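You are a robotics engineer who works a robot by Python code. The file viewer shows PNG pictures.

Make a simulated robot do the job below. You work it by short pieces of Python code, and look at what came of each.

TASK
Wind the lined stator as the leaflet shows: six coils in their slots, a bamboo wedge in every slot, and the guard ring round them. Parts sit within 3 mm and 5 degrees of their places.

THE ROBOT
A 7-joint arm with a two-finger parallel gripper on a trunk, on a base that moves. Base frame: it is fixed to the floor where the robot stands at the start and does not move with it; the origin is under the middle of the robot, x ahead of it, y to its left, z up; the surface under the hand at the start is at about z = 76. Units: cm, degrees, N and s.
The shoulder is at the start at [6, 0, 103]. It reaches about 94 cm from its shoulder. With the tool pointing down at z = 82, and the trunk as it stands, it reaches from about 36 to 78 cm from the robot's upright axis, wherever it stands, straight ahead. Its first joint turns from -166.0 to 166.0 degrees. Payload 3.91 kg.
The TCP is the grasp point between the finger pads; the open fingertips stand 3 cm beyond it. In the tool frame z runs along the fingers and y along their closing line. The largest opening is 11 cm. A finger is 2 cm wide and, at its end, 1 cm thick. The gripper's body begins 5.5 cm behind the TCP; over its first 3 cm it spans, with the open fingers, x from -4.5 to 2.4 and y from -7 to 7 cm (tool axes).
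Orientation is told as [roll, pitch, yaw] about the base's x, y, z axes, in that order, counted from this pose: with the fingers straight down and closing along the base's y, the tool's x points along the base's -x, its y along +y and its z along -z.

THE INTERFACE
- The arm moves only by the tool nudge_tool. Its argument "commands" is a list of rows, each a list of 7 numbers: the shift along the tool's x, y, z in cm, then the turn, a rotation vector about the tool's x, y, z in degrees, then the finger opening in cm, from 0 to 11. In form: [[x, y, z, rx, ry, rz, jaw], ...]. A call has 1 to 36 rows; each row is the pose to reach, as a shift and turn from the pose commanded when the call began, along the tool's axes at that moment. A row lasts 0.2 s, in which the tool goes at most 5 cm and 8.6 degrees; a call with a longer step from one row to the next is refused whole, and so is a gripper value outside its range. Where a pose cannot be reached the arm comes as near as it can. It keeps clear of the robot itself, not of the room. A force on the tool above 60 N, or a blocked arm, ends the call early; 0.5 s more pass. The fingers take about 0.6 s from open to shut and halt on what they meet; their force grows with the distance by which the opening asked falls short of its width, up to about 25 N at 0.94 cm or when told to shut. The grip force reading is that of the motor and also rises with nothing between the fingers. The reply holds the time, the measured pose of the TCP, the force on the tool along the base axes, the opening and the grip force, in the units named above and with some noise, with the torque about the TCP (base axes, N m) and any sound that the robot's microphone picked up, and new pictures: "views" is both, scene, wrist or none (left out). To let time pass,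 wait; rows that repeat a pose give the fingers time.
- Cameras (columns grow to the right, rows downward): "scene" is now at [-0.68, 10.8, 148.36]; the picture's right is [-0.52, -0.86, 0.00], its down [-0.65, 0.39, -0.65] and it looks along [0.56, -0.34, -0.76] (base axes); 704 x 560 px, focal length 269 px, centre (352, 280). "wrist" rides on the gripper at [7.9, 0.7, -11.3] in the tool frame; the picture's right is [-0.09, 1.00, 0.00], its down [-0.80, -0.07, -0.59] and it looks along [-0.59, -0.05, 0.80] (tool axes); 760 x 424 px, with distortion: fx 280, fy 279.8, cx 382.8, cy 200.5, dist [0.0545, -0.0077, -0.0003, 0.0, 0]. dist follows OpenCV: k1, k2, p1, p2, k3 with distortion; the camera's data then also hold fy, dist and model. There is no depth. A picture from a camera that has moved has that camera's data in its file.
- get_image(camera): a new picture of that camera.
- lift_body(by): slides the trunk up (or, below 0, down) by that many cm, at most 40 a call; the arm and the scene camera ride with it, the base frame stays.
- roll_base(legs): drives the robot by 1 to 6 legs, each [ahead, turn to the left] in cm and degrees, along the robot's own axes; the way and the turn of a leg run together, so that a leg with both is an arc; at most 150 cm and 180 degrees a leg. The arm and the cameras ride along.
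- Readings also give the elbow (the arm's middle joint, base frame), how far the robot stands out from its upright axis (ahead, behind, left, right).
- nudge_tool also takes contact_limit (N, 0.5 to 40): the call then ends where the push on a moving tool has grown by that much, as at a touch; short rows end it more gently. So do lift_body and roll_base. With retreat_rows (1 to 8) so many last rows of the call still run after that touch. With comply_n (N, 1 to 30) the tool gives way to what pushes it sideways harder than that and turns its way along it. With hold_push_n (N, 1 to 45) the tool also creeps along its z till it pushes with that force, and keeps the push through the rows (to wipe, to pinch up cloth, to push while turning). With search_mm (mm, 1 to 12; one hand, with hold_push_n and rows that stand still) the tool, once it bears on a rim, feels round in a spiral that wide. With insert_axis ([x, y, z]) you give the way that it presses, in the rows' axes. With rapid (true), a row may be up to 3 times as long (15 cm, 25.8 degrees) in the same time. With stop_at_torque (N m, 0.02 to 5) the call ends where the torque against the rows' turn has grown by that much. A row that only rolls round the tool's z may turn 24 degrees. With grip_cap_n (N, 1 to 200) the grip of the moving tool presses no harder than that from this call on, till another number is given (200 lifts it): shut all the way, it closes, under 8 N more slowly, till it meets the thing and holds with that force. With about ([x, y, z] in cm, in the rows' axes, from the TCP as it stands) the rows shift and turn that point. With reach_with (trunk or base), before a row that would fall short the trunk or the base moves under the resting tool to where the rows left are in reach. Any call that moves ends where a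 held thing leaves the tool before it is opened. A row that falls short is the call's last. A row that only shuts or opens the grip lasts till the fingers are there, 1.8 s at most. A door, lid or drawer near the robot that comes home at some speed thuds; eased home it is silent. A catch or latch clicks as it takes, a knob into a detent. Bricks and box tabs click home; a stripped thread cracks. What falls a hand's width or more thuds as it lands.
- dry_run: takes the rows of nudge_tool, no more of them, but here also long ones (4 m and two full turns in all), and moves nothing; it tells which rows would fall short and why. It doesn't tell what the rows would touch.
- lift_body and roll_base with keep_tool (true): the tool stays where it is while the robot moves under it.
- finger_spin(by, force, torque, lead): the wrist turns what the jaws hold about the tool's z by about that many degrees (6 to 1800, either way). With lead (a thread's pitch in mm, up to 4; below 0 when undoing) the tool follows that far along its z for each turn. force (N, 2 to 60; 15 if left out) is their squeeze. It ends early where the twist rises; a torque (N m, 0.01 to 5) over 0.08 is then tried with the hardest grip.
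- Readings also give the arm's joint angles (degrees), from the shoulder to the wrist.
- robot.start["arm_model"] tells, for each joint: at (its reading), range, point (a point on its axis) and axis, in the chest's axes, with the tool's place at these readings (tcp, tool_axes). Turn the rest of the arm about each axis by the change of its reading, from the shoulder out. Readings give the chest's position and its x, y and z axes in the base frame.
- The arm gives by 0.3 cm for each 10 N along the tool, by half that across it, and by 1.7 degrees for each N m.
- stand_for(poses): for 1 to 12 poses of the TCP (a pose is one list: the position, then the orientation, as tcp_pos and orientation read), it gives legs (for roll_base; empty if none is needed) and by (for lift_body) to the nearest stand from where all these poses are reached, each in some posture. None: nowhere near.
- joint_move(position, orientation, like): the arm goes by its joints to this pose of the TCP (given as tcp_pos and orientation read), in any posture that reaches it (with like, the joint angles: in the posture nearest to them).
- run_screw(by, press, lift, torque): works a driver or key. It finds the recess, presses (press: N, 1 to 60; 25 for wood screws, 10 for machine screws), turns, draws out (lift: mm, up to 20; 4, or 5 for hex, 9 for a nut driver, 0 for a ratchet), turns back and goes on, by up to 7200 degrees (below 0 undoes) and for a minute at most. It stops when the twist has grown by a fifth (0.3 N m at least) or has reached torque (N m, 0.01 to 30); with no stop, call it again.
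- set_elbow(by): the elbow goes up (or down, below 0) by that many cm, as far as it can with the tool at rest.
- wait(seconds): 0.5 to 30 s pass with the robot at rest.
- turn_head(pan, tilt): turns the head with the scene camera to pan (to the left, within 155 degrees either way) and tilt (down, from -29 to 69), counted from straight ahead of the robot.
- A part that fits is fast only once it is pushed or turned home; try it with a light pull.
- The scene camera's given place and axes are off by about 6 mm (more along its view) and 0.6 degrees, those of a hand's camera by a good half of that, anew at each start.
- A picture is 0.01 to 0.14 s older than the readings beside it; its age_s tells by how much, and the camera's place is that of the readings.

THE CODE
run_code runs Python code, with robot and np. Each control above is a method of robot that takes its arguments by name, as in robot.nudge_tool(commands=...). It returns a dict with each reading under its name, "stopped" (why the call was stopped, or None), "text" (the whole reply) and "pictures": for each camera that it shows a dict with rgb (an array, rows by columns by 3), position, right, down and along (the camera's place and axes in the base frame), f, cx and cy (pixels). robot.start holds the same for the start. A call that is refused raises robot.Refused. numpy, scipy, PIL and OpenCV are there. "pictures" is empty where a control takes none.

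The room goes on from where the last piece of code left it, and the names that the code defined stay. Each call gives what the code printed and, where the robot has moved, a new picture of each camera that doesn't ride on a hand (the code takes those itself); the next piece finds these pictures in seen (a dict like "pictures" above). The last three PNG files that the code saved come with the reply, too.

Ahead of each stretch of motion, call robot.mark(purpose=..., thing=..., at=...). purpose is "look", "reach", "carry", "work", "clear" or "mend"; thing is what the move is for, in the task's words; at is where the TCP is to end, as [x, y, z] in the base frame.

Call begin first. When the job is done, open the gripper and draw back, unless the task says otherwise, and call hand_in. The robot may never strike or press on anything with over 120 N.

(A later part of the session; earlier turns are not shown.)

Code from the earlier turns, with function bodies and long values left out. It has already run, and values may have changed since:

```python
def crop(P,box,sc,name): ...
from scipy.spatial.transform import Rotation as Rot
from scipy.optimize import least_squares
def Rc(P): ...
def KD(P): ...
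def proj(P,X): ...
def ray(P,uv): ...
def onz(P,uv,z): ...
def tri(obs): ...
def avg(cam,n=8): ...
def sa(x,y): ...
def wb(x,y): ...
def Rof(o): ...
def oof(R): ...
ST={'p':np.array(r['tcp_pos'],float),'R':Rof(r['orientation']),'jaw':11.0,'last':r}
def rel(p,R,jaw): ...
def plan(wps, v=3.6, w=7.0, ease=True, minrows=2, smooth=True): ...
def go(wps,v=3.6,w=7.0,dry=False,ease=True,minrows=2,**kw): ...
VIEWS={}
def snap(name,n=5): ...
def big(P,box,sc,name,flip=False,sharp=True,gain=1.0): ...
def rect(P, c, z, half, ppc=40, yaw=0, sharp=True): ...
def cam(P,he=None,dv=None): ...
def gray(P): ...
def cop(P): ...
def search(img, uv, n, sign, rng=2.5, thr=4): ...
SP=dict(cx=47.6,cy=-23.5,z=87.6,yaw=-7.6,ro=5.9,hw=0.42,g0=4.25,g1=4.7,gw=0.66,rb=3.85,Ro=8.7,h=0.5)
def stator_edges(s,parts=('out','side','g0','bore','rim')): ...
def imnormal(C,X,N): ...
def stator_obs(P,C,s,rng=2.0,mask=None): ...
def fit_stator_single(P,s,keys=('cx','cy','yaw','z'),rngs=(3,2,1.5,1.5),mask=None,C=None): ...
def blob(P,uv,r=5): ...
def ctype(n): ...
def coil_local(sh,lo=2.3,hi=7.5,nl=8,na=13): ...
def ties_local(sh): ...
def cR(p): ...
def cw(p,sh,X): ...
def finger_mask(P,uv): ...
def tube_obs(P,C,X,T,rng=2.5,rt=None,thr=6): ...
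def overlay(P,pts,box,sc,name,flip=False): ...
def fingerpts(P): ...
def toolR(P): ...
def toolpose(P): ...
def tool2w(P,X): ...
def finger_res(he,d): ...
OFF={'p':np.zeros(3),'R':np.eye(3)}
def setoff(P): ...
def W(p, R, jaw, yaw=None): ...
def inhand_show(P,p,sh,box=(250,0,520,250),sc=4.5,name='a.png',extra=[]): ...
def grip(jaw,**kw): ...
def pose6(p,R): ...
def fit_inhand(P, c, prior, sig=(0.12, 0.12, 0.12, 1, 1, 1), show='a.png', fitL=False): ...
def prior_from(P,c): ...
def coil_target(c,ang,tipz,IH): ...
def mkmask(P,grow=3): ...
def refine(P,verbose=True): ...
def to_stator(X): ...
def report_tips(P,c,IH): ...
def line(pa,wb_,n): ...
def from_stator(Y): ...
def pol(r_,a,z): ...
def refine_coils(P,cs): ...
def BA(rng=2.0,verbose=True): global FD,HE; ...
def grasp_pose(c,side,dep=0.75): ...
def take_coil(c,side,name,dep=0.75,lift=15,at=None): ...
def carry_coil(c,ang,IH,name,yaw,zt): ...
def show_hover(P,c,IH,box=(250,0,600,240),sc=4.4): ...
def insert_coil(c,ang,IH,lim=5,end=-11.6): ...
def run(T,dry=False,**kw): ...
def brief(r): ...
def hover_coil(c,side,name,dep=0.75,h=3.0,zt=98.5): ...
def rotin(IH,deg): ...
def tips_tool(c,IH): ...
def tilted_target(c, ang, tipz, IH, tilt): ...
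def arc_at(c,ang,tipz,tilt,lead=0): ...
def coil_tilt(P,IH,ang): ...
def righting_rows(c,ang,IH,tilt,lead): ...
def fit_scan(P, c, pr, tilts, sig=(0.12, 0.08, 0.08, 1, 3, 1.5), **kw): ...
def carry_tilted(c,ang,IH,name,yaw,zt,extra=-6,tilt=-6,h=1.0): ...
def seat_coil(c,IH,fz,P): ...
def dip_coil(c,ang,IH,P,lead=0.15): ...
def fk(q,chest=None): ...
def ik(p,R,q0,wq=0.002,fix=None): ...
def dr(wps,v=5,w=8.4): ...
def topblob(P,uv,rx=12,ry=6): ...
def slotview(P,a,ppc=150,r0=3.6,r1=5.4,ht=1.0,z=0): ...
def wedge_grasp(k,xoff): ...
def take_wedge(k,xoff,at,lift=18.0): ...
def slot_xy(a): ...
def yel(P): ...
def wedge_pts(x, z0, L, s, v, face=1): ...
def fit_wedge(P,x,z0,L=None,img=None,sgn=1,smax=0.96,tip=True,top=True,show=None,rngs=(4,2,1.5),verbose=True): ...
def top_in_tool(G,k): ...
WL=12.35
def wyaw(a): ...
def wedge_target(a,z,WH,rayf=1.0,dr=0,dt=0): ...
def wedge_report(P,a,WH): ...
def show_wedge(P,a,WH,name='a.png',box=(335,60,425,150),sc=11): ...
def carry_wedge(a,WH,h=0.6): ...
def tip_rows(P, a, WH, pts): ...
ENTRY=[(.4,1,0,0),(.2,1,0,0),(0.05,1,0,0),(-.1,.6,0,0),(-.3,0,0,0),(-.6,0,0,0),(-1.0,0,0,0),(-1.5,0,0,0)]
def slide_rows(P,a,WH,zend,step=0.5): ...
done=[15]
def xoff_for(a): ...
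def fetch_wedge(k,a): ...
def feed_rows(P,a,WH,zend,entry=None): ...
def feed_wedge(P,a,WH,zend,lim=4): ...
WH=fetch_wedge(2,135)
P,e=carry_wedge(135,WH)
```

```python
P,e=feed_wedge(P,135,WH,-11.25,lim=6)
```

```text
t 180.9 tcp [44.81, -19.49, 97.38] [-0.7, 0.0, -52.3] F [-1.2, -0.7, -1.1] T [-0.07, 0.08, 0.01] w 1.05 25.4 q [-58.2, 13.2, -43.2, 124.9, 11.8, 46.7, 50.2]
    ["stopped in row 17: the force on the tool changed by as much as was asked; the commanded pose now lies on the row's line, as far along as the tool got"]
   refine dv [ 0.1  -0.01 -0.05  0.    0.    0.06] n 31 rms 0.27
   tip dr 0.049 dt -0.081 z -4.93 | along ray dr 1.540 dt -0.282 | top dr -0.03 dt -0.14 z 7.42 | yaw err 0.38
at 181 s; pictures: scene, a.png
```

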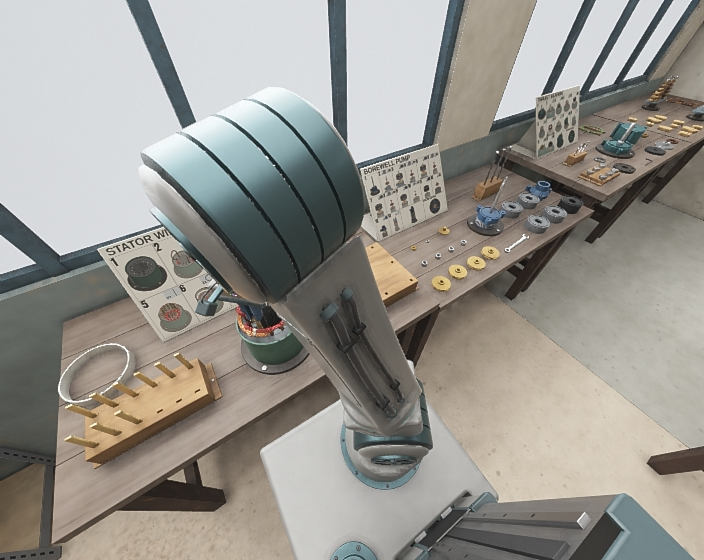

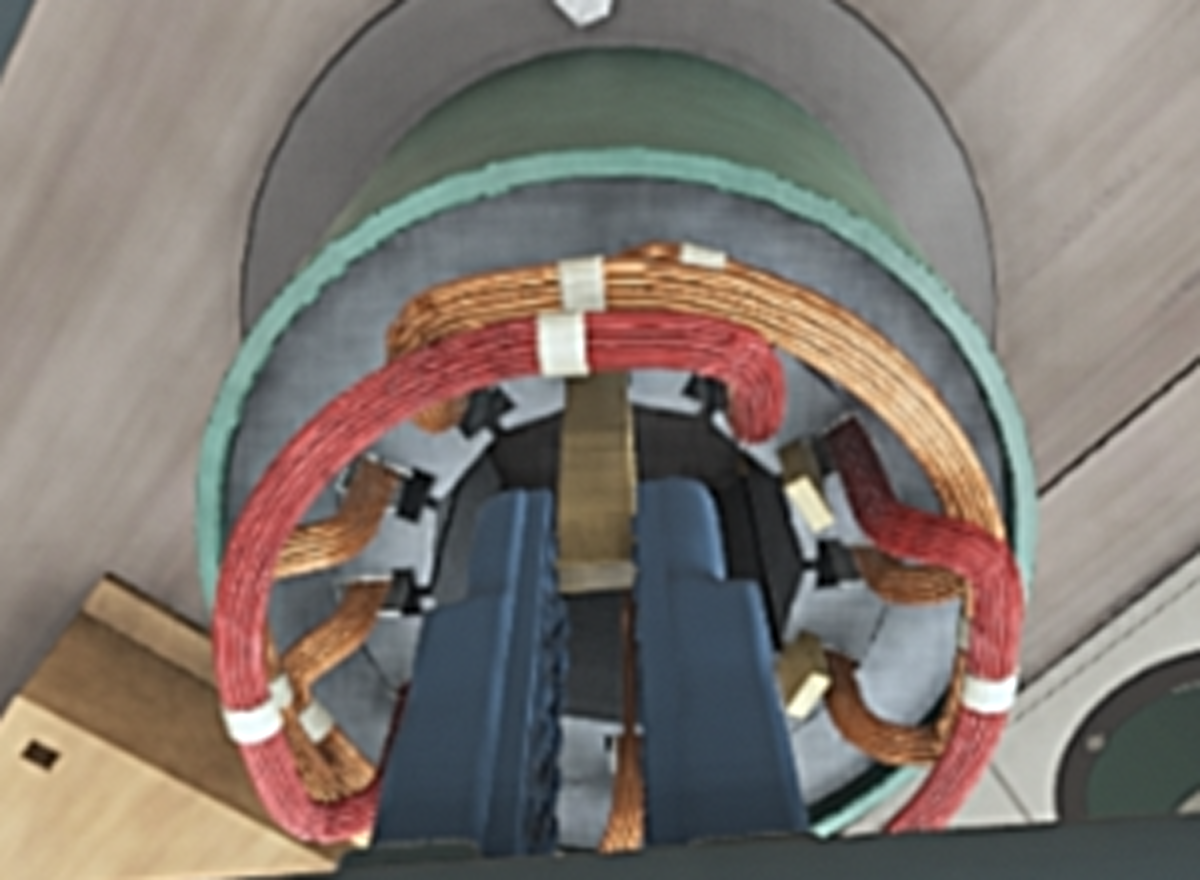

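```python
def slide_rows(P,a,WH,zend,step=0.5,gain=0.8,nb=3):
    x,z0=WH['x'],WH['z0'];top=tool2w(P,[x[0],x[1],z0])[0];z1=top[2]-SP['z']-WL
    g=slot_xy(a);n=int(np.ceil((z1-zend)/step));out=[]
    for i in range(1,n+1):
        z=z1+(zend-z1)*i/n;d=np.r_[(g-top)[:2]*min(1,i/nb)*gain,z-z1];out.append(np.r_[P['cmd'][0]+d,ST['o'],0])
    return np.array(out)
def home_wedge(P,a,WH,zend,lim=9,nb=3):
    r=run(slide_rows(P,a,WH,zend,nb=nb),contact_limit=lim)
    Q=snap('s%db'%a,5);refine(Q);e=wedge_report(Q,a,WH);big(Q,(200,30,560,250),3.6,'a.png');return Q,e
P,e=home_wedge(P,135,WH,-11.2,nb=1)
```

```text
t 184.2 tcp [44.63, -19.64, 91.49] [-0.7, 0.0, -52.2] F [-0.4, -1.3, 1.3] T [0.0, -0.06, -0.02] w 1.05 25.2 q [-52.6, 20.2, -38.2, 128.5, 19.9, 37.6, 42.8]
    ["stopped in row 13: the force on the tool changed by as much as was asked; the commanded pose now lies on the row's line, as far along as the tool got"]
   refine dv [-0.08 -0.14 -0.06  0.    0.01 -0.  ] n 17 rms 0.33
   tip dr 0.055 dt -0.006 z -10.84 | along ray dr 3.353 dt -0.405 | top dr -0.01 dt -0.02 z 1.51 | yaw err 0.44
at 184 s; pictures: scene, a.png
```

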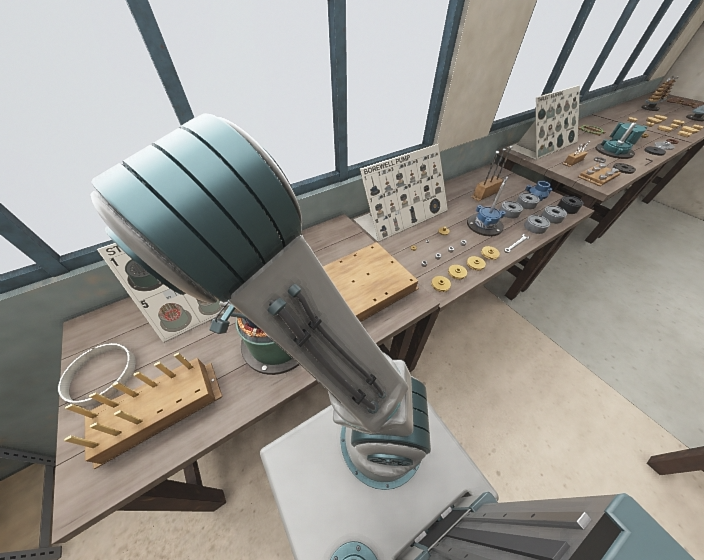

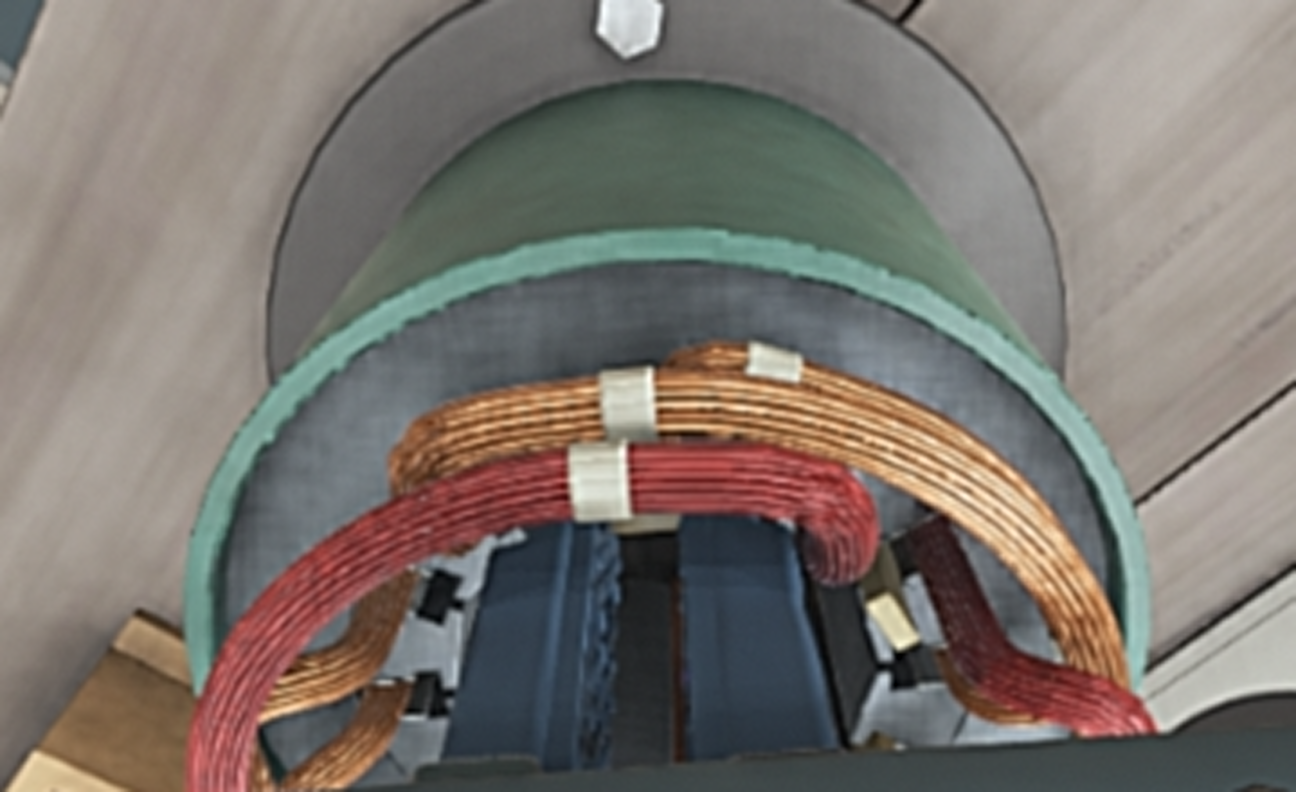

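```python
def grn(P):
    if 'grn' not in P: a=P['f32'];P['grn']=a[...,1]-a[...,0]
    return P['grn']
LIP=dict(Ri=8.0,Ro=8.4,h=0.7,dx=0.,dy=0.);LA=np.arange(0,360,7.5)
def lip_pts(l):
    X=np.r_[pol(l['Ri'],LA,l['h']),pol(l['Ro'],LA,l['h'])]+[l['dx'],l['dy'],0];N=pol(1,LA+SP['yaw'],0)
    return from_stator(X),np.r_[N,-N]
def lip_obs(P,C,rng):
    X,N=lip_pts(LIP);uv,n=imnormal(C,X,N);off,g,ok=search(grn(P),uv,n,np.ones(len(uv)),rng,3)
    q=uv+n*off[:,None];a=P['f32'];ins=q+n*1.5;x=np.clip(ins[:,0].round().astype(int),0,759);y=np.clip(ins[:,1].round().astype(int),0,423)
    ok&=(a[y,x,1]-a[y,x,0]>18)&(a[y,x,1]>a[y,x,2]+4)&(uv[:,1]<250-0.075*(uv[:,0]-200));m=len(LA);pr=ok[:m]&ok[m:]
    return q,n,np.r_[pr,pr]
vs=['W8','W9','W10','csmB','ismB','cmedB','cmedA','credB','credA','cw15','cw75','cw135']
for it,rng in enumerate((4,2.5,2)):
    ob=[(cam(VIEWS[v]),*lip_obs(VIEWS[v],cam(VIEWS[v]),rng)) for v in vs]
    def f(x):
        X=lip_pts(dict(zip(LIP,x)))[0];return np.concatenate([(((proj(C,X)-q)*n).sum(1))[ok] for C,q,n,ok in ob])
    o=least_squares(f,list(LIP.values()),loss='soft_l1',f_scale=.3);LIP.update(zip(LIP,o.x))
print({k:round(float(v),3) for k,v in LIP.items()},len(o.fun),np.sqrt(np.mean(o.fun**2)))
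def refine(P,verbose=True,lip=True):
    P.setdefault('dv',np.zeros(6));m=mkmask(P);XS=stator_edges(SP)[0];XL=lip_pts(LIP)[0]
    for rng in(3,2,1.5):
        q,n,ok=stator_obs(P,cam(P),SP,rng,m);q2,n2,k2=lip_obs(P,cam(P),rng);k2&=lip
        def f(x):
            C=cam(P,None,x);return np.r_[(((proj(C,XS)-q)*n).sum(1))[ok]/0.5,(((proj(C,XL)-q2)*n2).sum(1))[k2]/0.9,x/[.08,.08,.05,.06,.06,.1]]
        o=least_squares(f,P['dv'],loss='soft_l1');P['dv']=o.x
    if verbose:print('   refine dv',o.x,'n',int(ok.sum()),int(k2.sum()),'rms %.2f'%(0.5*np.sqrt(np.mean(o.fun**2))))
for v in('cw135','s135','s135b'): refine(VIEWS[v]);wedge_report(VIEWS[v],135,WH)
```

```text
{'Ri': 8.02, 'Ro': 8.504, 'h': 0.694, 'dx': -0.001, 'dy': 0.01} 448 0.41418042737475025
   refine dv [ 0.01  0.01 -0.02  0.    0.01  0.03] n 35 36 rms 0.18
   tip dr 0.147 dt 0.240 z 0.57 | along ray dr -0.028 dt 0.262 | top dr 0.08 dt 0.23 z 12.92 | yaw err 0.33
   refine dv [ 0.11 -0.03 -0.1  -0.    0.    0.06] n 31 40 rms 0.24
   tip dr 0.028 dt -0.077 z -4.97 | along ray dr 1.531 dt -0.279 | top dr -0.06 dt -0.13 z 7.38 | yaw err 0.38
   refine dv [-0.07 -0.15 -0.08  0.    0.   -0.  ] n 16 40 rms 0.30
   tip dr 0.035 dt -0.008 z -10.86 | along ray dr 3.340 dt -0.406 | top dr -0.03 dt -0.02 z 1.49 | yaw err 0.44
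at 184 s; pictures: none, as the robot has not moved
```

```python
done.append(135);OFF0=np.array([-.17,.33,.26]);OFFR0=Rot.from_rotvec([-.25,.18,0.1],degrees=True).as_matrix();OFFK=np.array([-.08,.36,.18]);DEP=0.85
ENTRY=[(.42,1,0,0),(.22,1,0,0),(0.05,1,0,0),(-.1,.6,0,0),(-.3,0,0,0),(-.65,0,0,0),(-1.1,0,0,0),(-1.6,0,0,0),(-2.1,0,0,0),(-2.5,0,0,0)]
def fetch_wedge(k,a):
    robot.mark(purpose='clear',thing='bamboo wedge %d'%k,at=(ST['p']+[0,0,5.5]).tolist())
    if ST['jaw']<1: grip(1.45)
    OFF['p']=OFFK.copy();OFF['R']=np.eye(3);gp,gR=wedge_grasp(k,xoff_for(a));robot.mark(purpose='reach',thing='bamboo wedge %d'%(k+1),at=gp.tolist())
    p0=ST['p'].copy();o0=ST['o'].copy();w=W(gp,gR,2.1,yaw=-7)
    T=plan([([p0[0],p0[1],98.6],o0,1.45),([w[0][0],w[0][1],97.3],w[1],2.1),(w[0]+[0,0,1.8],w[1],2.1)],ease=True)
    T=T[:-1];T=np.r_[T,line((T[-1][:3],T[-1][3:6],2.1),w,3),[np.r_[w[0],w[1],0]]]
    run(T);G=snap('g%d'%k,4);t,d=top_in_tool(G,k);print('   top in tool',t);setoff(G)
    OFFK[:]=0.6*OFFK+0.4*OFF['p']
    if ST['last']['stopped'] or not 0.9<ST['last']['width']<1.15: print('BAD GRIP');big(G,(280,50,480,220),6,'a.png');return None
    robot.mark(purpose='carry',thing='bamboo wedge %d'%(k+1),at=(slot_xy(a)+[0,0,3.7]).tolist())
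    go([(ST['p']+[0,0,14],ST['o'],0)],v=3.4)
    Pl=snap('lw%d'%k,10);x=fit_wedge(Pl,[t[0],0,t[0],0],t[2],show='b.png')
    return dict(x=x,z0=t[2])
def place_wedge(a,WH,zend):
    global P,OFF0
    P,e=carry_wedge(a,WH);OFF0=0.7*OFF0+0.3*OFF['p']
    show_wedge(P,a,WH,name='c.png',box=(290,30,480,200),sc=6)
    if abs(e[:2]).max()>0.4 or abs(e[2]-.6)>.35: print('CHECK');return False
    r=run(tip_rows(P,a,WH,ENTRY),contact_limit=4)
    P=snap('e%d'%a,5);refine(P);e=wedge_report(P,a,WH)
    if e[2]>-1.3: print('NOT IN');show_wedge(P,a,WH);return False
    P,e=home_wedge(P,a,WH,zend);return e[2]<max(zend,-10.9)+0.25
WH=fetch_wedge(3,-165)
if WH: print(place_wedge(-165,WH,-11.2))
```

```text
t 184.8 tcp [44.64, -19.62, 91.48] [-0.7, 0.0, -52.3] F [0.4, 0.3, -0.2] T [0.0, 0.01, 0.01] w 1.4 0.0 q [-52.7, 20.2, -38.1, 128.5, 19.9, 37.5, 42.8]
    ['mean force: [-0.44, -0.97, 0.27]']
    err [-0.01  0.19  0.22]
t 189.1 tcp [46.68, 12.35, 91.25] [-0.4, 0.1, -7.3] F [-0.1, -1.2, -0.2] T [0.05, 0.0, 0.01] w 1.02 25.4 q [-68.7, 37.9, -20.8, 94.1, 16.0, 51.4, 39.5]
    err [0.04 0.2  0.16]
   top in tool [0.32 0.08 2.23]
   off [-0.06  0.3   0.26] [-0.41  0.11  0.38]
t 190.9 tcp [46.57, 12.45, 105.35] [-0.4, 0.1, -7.3] F [0.4, -0.6, 0.2] T [0.0, -0.03, 0.05] w 1.01 25.3 q [-69.7, 28.5, -22.5, 84.5, 11.0, 69.5, 43.5]
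    err [-0.07  0.3   0.26]
   wedge x0,y0,xt,yt [0.197, -0.002, 0.061, 0.07] z0 2.23 pairs 11 tip 5 top 5 width res -0.32 tip e [ 0.   0.1  0.1  0.  -0. ]
t 194.1 tcp [43.0, -23.64, 103.38] [-0.1, 0.7, 7.4] F [-0.1, 0.0, -0.2] T [0.0, 0.01, 0.02] w 1.01 24.9 q [-47.1, 1.7, -34.6, 123.9, 1.1, 55.2, -4.9]
    err [0.18 0.26 0.25]
   refine dv [-0.04  0.    0.02  0.    0.   -0.02] n 40 42 rms 0.16
   tip dr -0.087 dt -0.050 z 0.64 | along ray dr -0.275 dt -0.029 | top dr -0.08 dt -0.01 z 12.99 | yaw err -0.13
   off [0.08 0.34 0.3 ] [-0.06  0.16 -0.03]
t 196.6 tcp [42.86, -23.83, 100.3] [0.0, 0.6, 7.4] F [-0.3, 0.5, 1.0] T [0.01, -0.02, 0.0] w 1.01 24.9 q [-45.9, 4.8, -34.4, 127.0, 3.4, 49.6, -7.5]
    err [0.12 0.13 0.31]
   refine dv [ 0.05 -0.01 -0.06 -0.    0.   -0.  ] n 38 44 rms 0.16
   tip dr 0.034 dt 0.006 z -2.46 | along ray dr 0.767 dt -0.070 | top dr 0.07 dt 0.07 z 9.89 | yaw err -0.17
t 201.0 tcp [42.81, -23.65, 91.81] [-0.1, 0.6, 7.3] F [0.6, -0.2, 0.7] T [0.03, -0.09, 0.01] w 1.01 25.1 q [-44.6, 16.4, -35.2, 132.3, 16.0, 35.7, -19.5]
    ["stopped in row 18: the force on the tool changed by as much as was asked; the commanded pose now lies on the row's line, as far along as the tool got"]
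   refine dv [-0.03 -0.13 -0.03 -0.01  0.    0.03] n 25 42 rms 0.27
   tip dr -0.043 dt -0.015 z -10.96 | along ray dr 3.223 dt -0.354 | top dr -0.00 dt 0.04 z 1.39 | yaw err -0.10
True
at 201 s; pictures: scene, b.png, c.png, a.png
```

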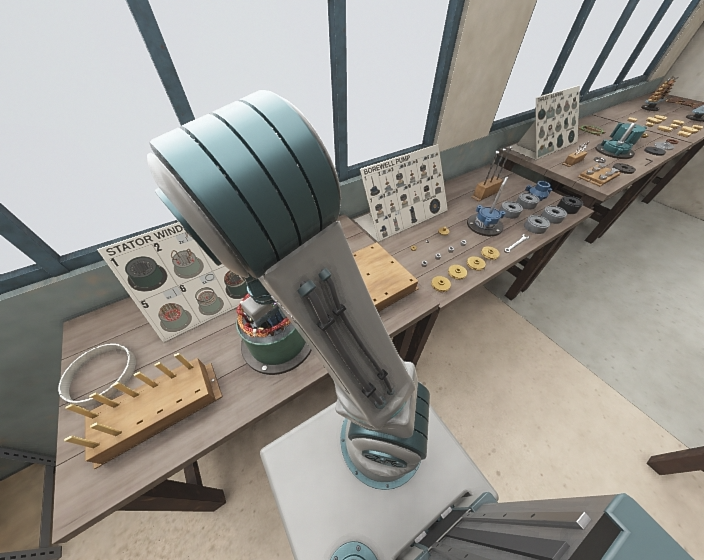

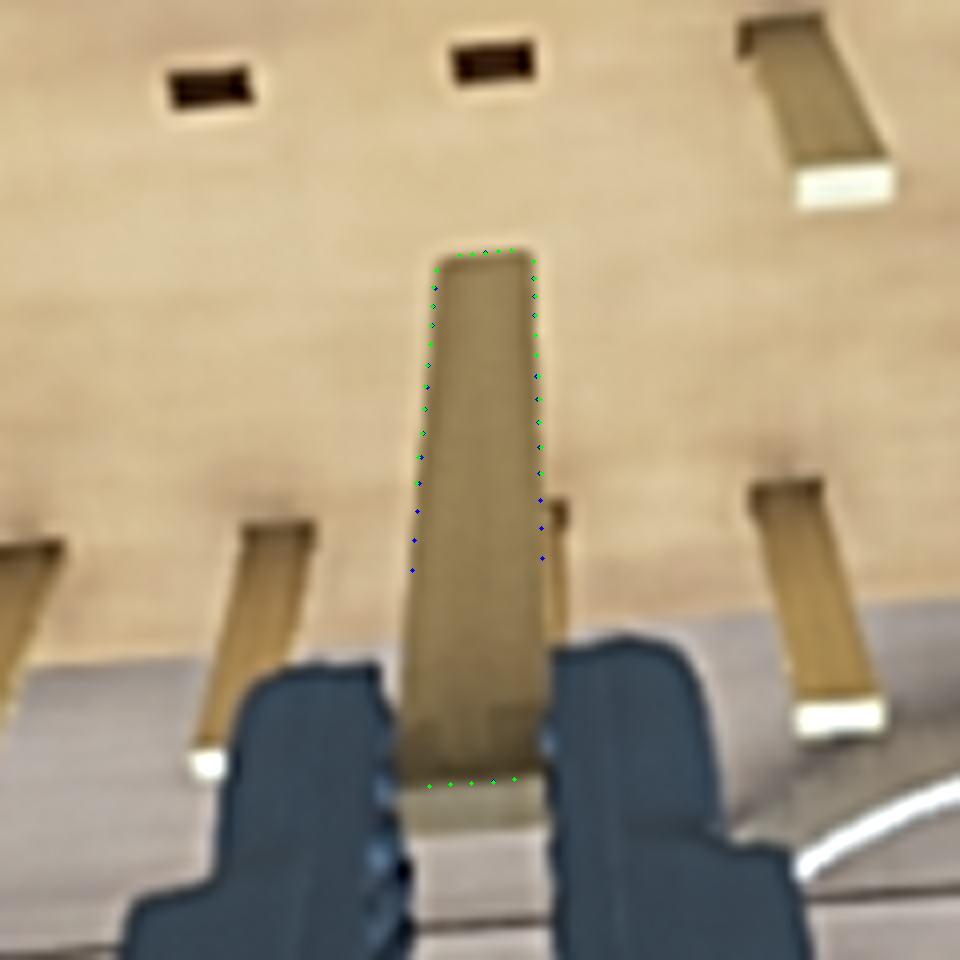

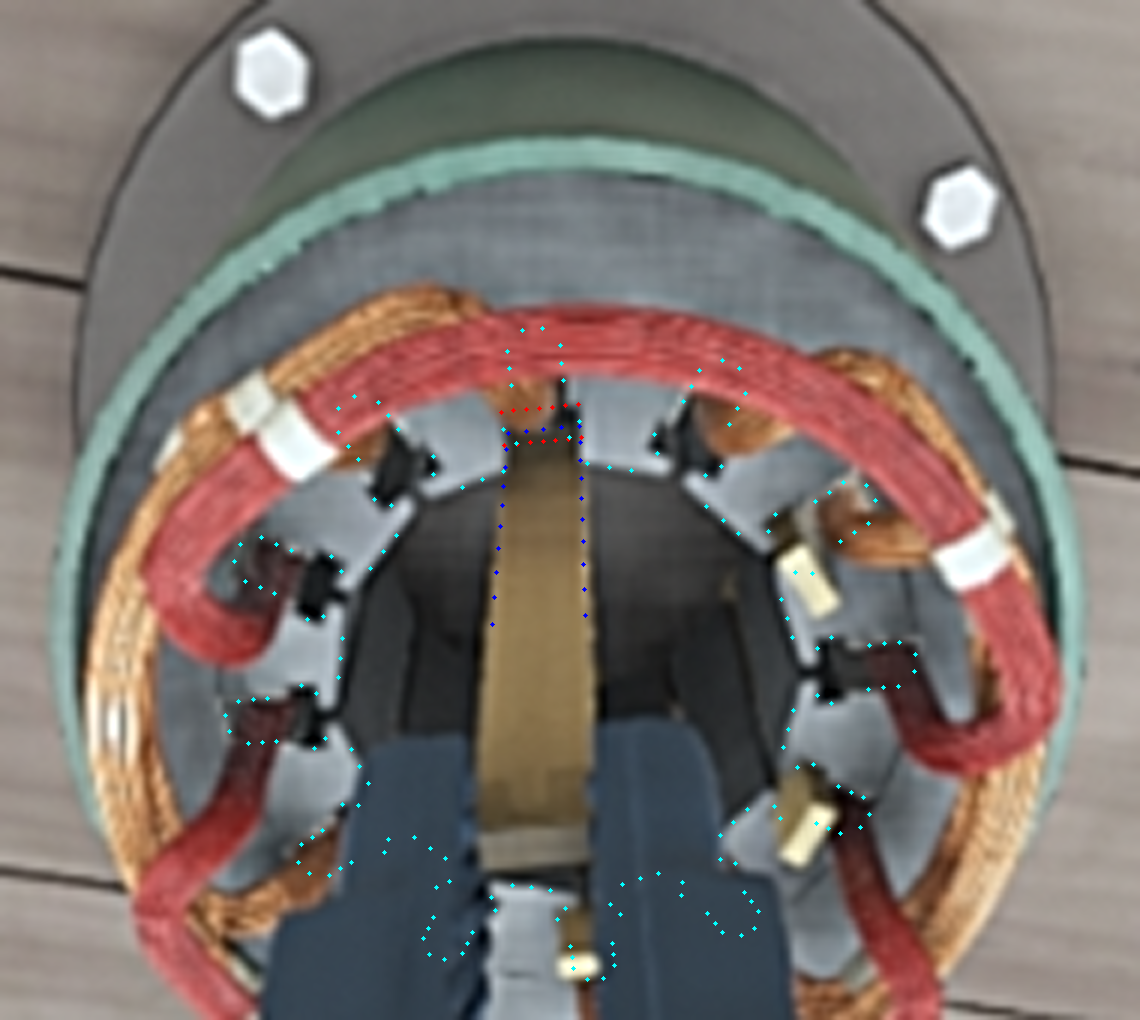

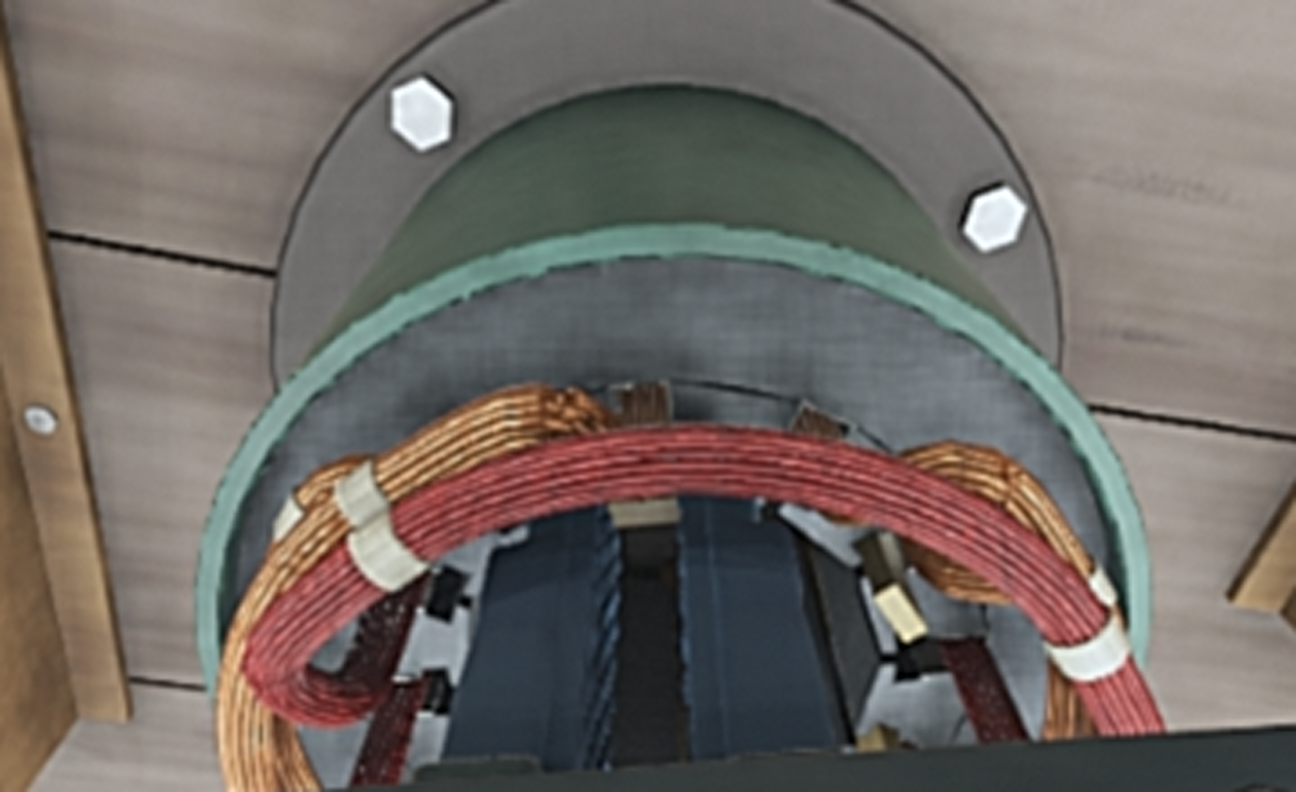

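```python
done.append(-165)
def carry_wedge(a,WH,h=0.6):
    OFF['p']=OFF0.copy();OFF['R']=OFFR0.copy();yw=wyaw(a);rf=1 if xoff_for(a)<0 else 0
    w=W(*wedge_target(a,h,WH,rf),0,yaw=yw);wi=W(*wedge_target(a,2.6,WH,0,dr=-0.75),0,yaw=yw);wt=W(*wedge_target(a,6.3,WH,0,dr=-1.6),0,yaw=yw)
    p0=ST['p'].copy();o0=ST['o'].copy();wps=[]
    if p0[2]<wt[0][2]-0.5: wps.append(([*(p0[:2]+0.25*(wt[0][:2]-p0[:2])),wt[0][2]],o0+0.25*(wt[1]-o0),0))
    go(wps+[wt,wi,w]);P=snap('cw%d'%a,8);refine(P);e=wedge_report(P,a,WH);setoff(P);return P,e
def place_wedge(a,WH,zend):
    global P,OFF0
    P,e=carry_wedge(a,WH);OFF0=0.7*OFF0+0.3*OFF['p'];inward=xoff_for(a)<0
    show_wedge(P,a,WH,name='c.png',box=(290,30,480,200),sc=5)
    if not inward: e[0]+=0.19
    if abs(e[:2]).max()>0.42 or abs(e[2]-.6)>.35: print('CHECK');return False
    r=run(tip_rows(P,a,WH,[(z,rf*(1 if inward else .4),dr,dt) for z,rf,dr,dt in ENTRY]),contact_limit=4)
    P=snap('e%d'%a,5);refine(P);e=wedge_report(P,a,WH)
    if e[2]>-1.3: print('NOT IN');show_wedge(P,a,WH);return False
    P,e=home_wedge(P,a,WH,zend);return e[2]<max(zend,-10.9)+0.25
WH=fetch_wedge(4,-105)
if WH: print(place_wedge(-105,WH,-11.2))
```

```text
t 201.6 tcp [42.74, -23.61, 91.79] [-0.1, 0.6, 7.3] F [-1.1, 0.8, 0.0] T [0.03, -0.02, -0.01] w 1.41 0.0 q [-44.7, 16.3, -35.2, 132.6, 15.9, 35.6, -19.4]
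    ['mean force: [0.92, 0.06, -0.18]']
    err [-0.05  0.29  0.23]
t 206.3 tcp [47.13, 16.56, 91.27] [-0.2, 0.0, -7.5] F [-0.1, 0.4, -0.5] T [0.02, 0.0, -0.01] w 1.01 25.5 q [-72.3, 42.7, -23.8, 86.3, 19.3, 55.2, 40.9]
    err [-0.06  0.22  0.21]
   top in tool [0.16 0.05 2.15]
   off [-0.22  0.31  0.21] [-0.11 -0.05  0.21]
t 208.2 tcp [47.26, 16.6, 105.22] [-0.2, 0.0, -7.5] F [-0.5, -0.3, 0.5] T [0.03, 0.0, 0.02] w 1.01 25.3 q [-73.5, 34.6, -27.0, 76.2, 15.6, 72.9, 43.9]
    err [0.07 0.26 0.16]
   wedge x0,y0,xt,yt [0.034, -0.009, 0.058, -0.017] z0 2.15 pairs 11 tip 5 top 5 width res -0.25 tip e [ 0.  -0.1 -0.   0.1  0.2]
t 211.8 tcp [45.55, -27.22, 103.23] [0.0, -0.3, 67.4] F [0.1, 0.0, 0.0] T [0.0, 0.0, 0.02] w 1.01 25.2 q [-39.0, 5.6, -33.7, 120.3, 4.2, 54.9, -73.9]
    err [0.12 0.26 0.19]
   refine dv [-0.08  0.05 -0.05  0.    0.01  0.  ] n 33 44 rms 0.18
   tip dr -0.104 dt 0.059 z 0.70 | along ray dr -0.323 dt 0.082 | top dr -0.06 dt 0.06 z 13.05 | yaw err -0.03
   off [-0.02  0.35  0.37] [-0.04  0.09  0.07]
t 214.3 tcp [45.3, -27.22, 99.97] [-0.3, -0.3, 67.4] F [0.8, 0.2, 0.0] T [-0.02, -0.02, -0.01] w 1.01 25.3 q [-41.7, 8.9, -37.4, 123.5, 7.4, 49.4, -77.1]
    err [-0.03  0.33  0.13]
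   refine dv [ 0.11 -0.06 -0.01 -0.01 -0.01 -0.01] n 30 42 rms 0.20
   tip dr -0.031 dt -0.067 z -2.64 | along ray dr 0.795 dt -0.156 | top dr 0.01 dt -0.09 z 9.71 | yaw err 0.08
t 218.7 tcp [45.44, -27.33, 91.79] [-0.2, -0.5, 67.3] F [-0.2, 0.5, 1.3] T [0.0, -0.04, 0.01] w 1.01 25.3 q [-35.2, 18.7, -31.9, 128.5, 17.4, 36.4, -86.4]
    ["stopped in row 18: the force on the tool changed by as much as was asked; the commanded pose now lies on the row's line, as far along as the tool got"]
   refine dv [ 0.01 -0.02  0.1  -0.   -0.01  0.01] n 9 42 rms 0.24
   tip dr -0.113 dt 0.039 z -10.90 | along ray dr 3.351 dt -0.362 | top dr -0.02 dt -0.01 z 1.45 | yaw err -0.01
True
at 219 s; pictures: scene, b.png, c.png, a.png
```

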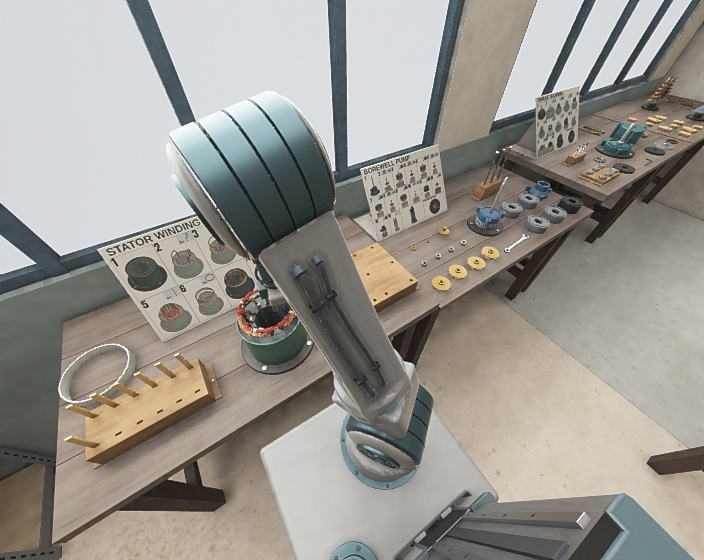

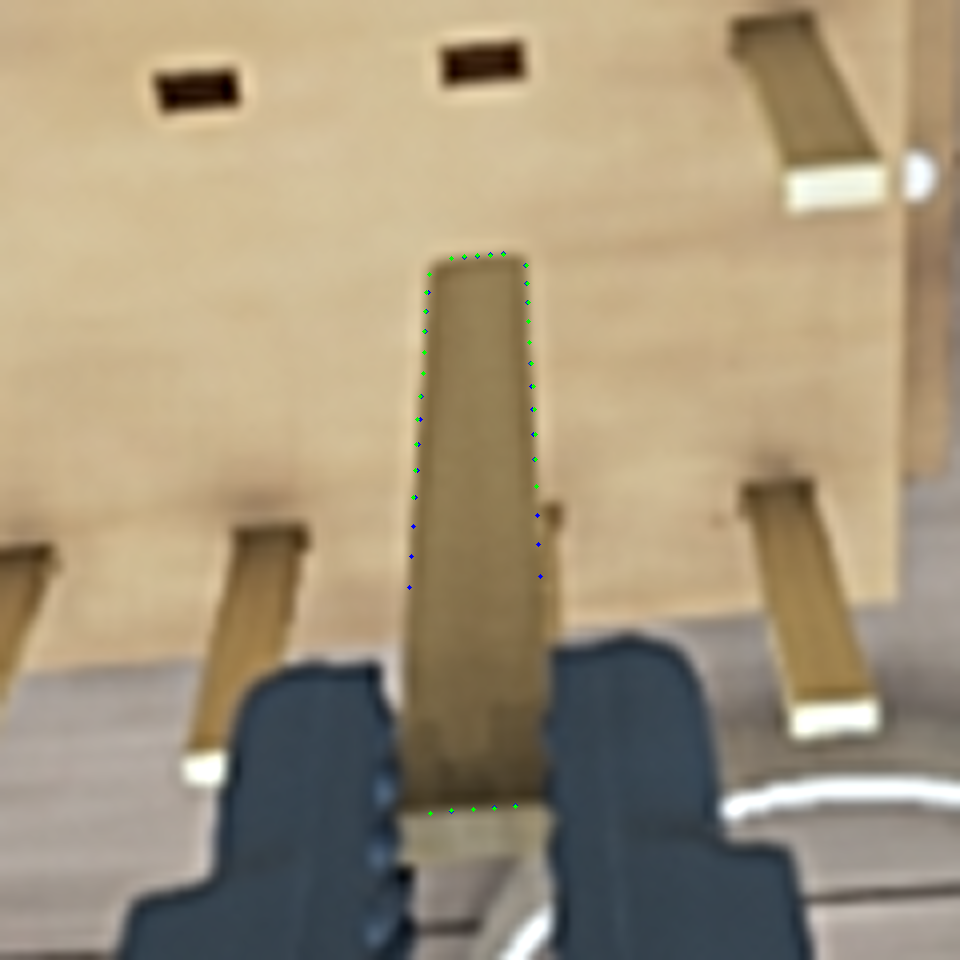

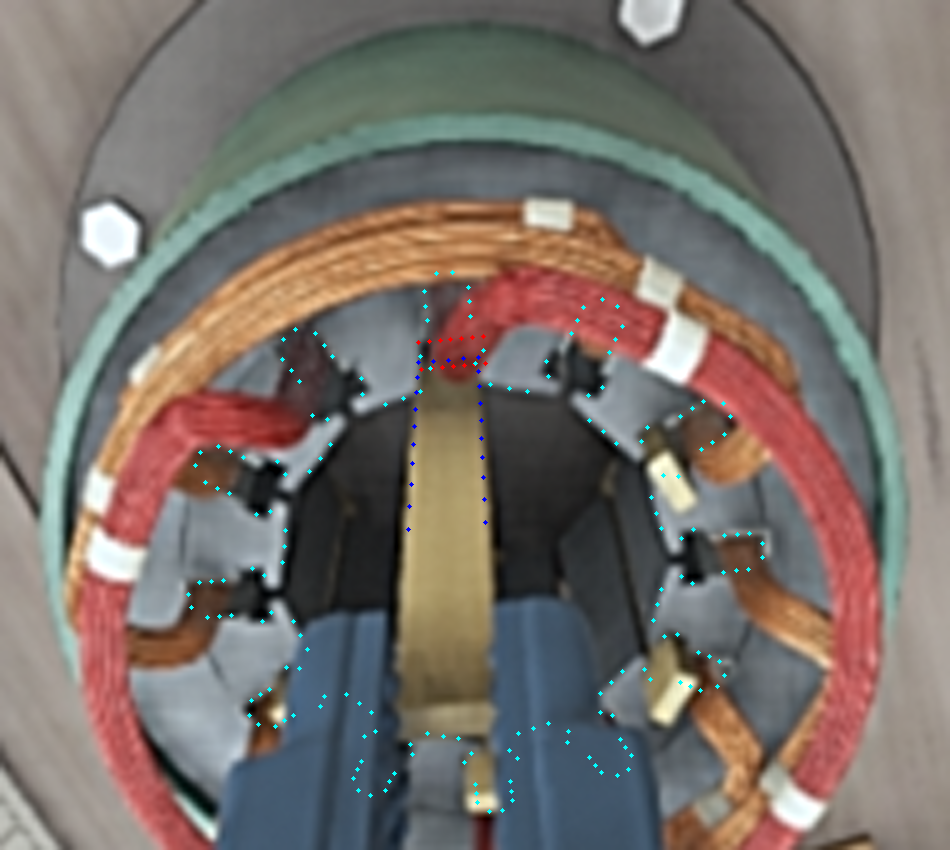

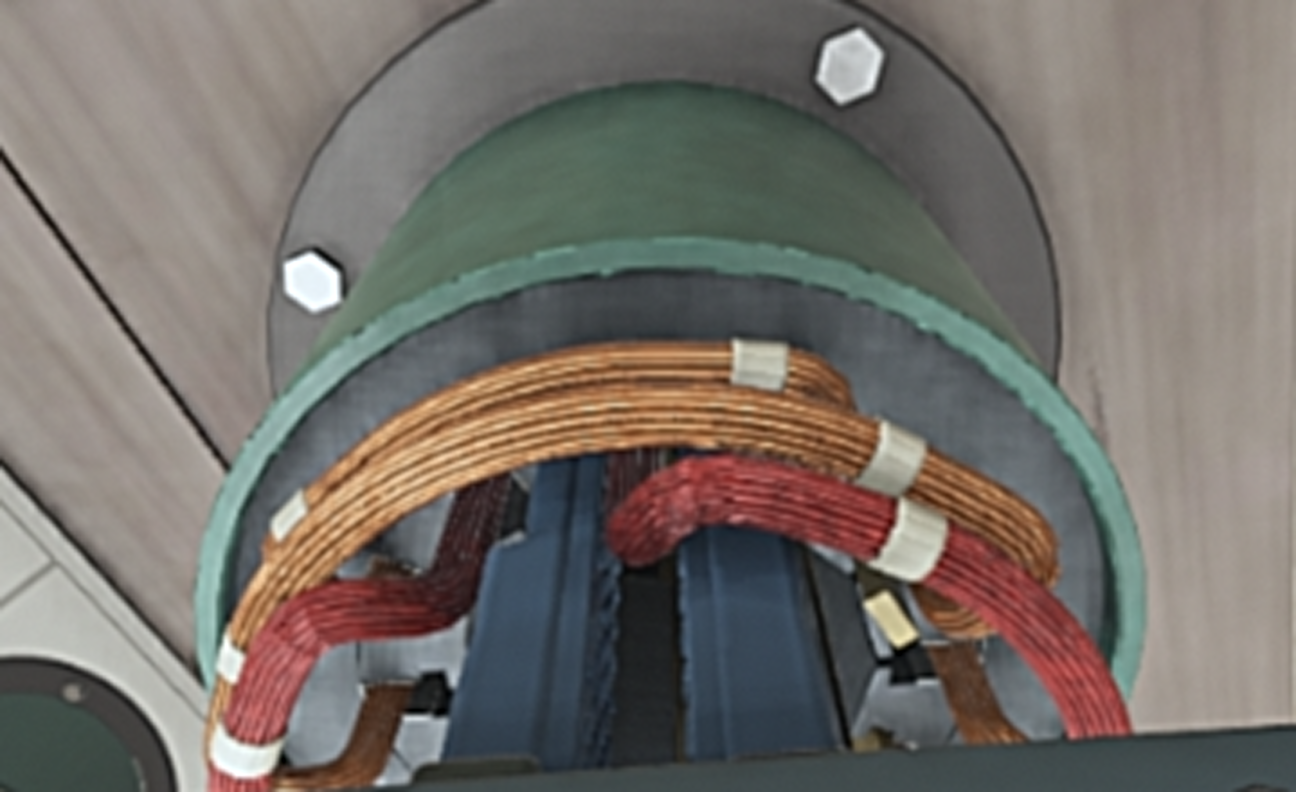

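```python
done.append(-105)
WH=fetch_wedge(5,-45)
if WH: print(place_wedge(-45,WH,-11.2))
```

```text
t 219.2 tcp [45.46, -27.31, 91.85] [0.1, -0.1, 67.3] F [-0.4, 0.2, -0.3] T [0.02, 0.02, -0.02] w 1.41 0.0 q [-35.5, 18.9, -32.2, 128.4, 16.9, 36.6, -85.8]
    ['mean force: [0.08, 0.38, 0.25]']
    err [0.06 0.26 0.24]
t 224.3 tcp [47.08, 20.73, 91.09] [-0.2, 0.3, -7.7] F [0.2, -0.4, 0.4] T [-0.03, 0.03, 0.02] w 1.05 25.0 q [-78.2, 49.2, -32.2, 77.6, 27.5, 61.3, 39.8]
    err [-0.13  0.14  0.03]
   top in tool [-0.33  0.16  1.94]
   off [-0.17  0.18  0.  ] [-0.24  0.29  0.  ]
t 226.2 tcp [47.2, 21.02, 105.27] [-0.2, 0.3, -7.7] F [-0.4, 0.7, 0.3] T [0.02, -0.01, 0.0] w 1.04 25.2 q [-77.4, 41.6, -33.7, 66.5, 22.2, 78.3, 44.2]
    err [-0.01  0.43  0.21]
   wedge x0,y0,xt,yt [-0.396, 0.014, -0.468, 0.02] z0 1.94 pairs 10 tip 5 top 5 width res -0.18 tip e [-0.  -0.  -0.   0.   0.1]
t 229.9 tcp [49.5, -26.33, 102.99] [0.1, 0.5, -52.4] F [0.3, -1.0, -0.3] T [0.02, 0.01, 0.02] w 1.04 24.8 q [-58.3, 17.7, -58.4, 113.6, 18.2, 58.4, 34.2]
    err [0.   0.15 0.19]
   refine dv [-0.12 -0.03 -0.07 -0.01  0.01 -0.03] n 44 0 rms 0.24
   tip dr -0.185 dt -0.115 z 0.50 | along ray dr -0.024 dt -0.129 | top dr -0.17 dt -0.14 z 12.85 | yaw err 0.26
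   off [-0.19  0.22  0.2 ] [-0.14  0.14  0.36]
t 232.4 tcp [49.73, -26.28, 100.14] [0.2, 0.5, -52.4] F [-0.4, -0.3, -0.3] T [0.01, -0.03, -0.04] w 1.05 25.1 q [-55.2, 20.7, -55.8, 115.6, 21.6, 54.6, 31.1]
    err [0.03 0.27 0.34]
   refine dv [-0.04 -0.06 -0.09 -0.01  0.    0.01] n 44 0 rms 0.25
   tip dr 0.055 dt 0.042 z -2.46 | along ray dr -0.737 dt 0.108 | top dr 0.07 dt -0.01 z 9.89 | yaw err 0.23
t 236.7 tcp [49.73, -26.22, 91.74] [0.0, 0.4, -52.4] F [-1.8, -2.7, 1.7] T [-0.1, 0.06, -0.03] w 1.05 24.9 q [-47.5, 28.8, -47.1, 120.3, 31.1, 43.8, 23.5]
    ["stopped in row 18: the force on the tool changed by as much as was asked; the commanded pose now lies on the row's line, as far along as the tool got"]
   refine dv [ 0.03 -0.02 -0.04 -0.01 -0.   -0.04] n 37 10 rms 0.33
   tip dr -0.015 dt 0.043 z -10.83 | along ray dr -3.517 dt 0.385 | top dr -0.01 dt 0.04 z 1.52 | yaw err 0.09
True
at 237 s; pictures: scene, b.png, c.png, a.png
```

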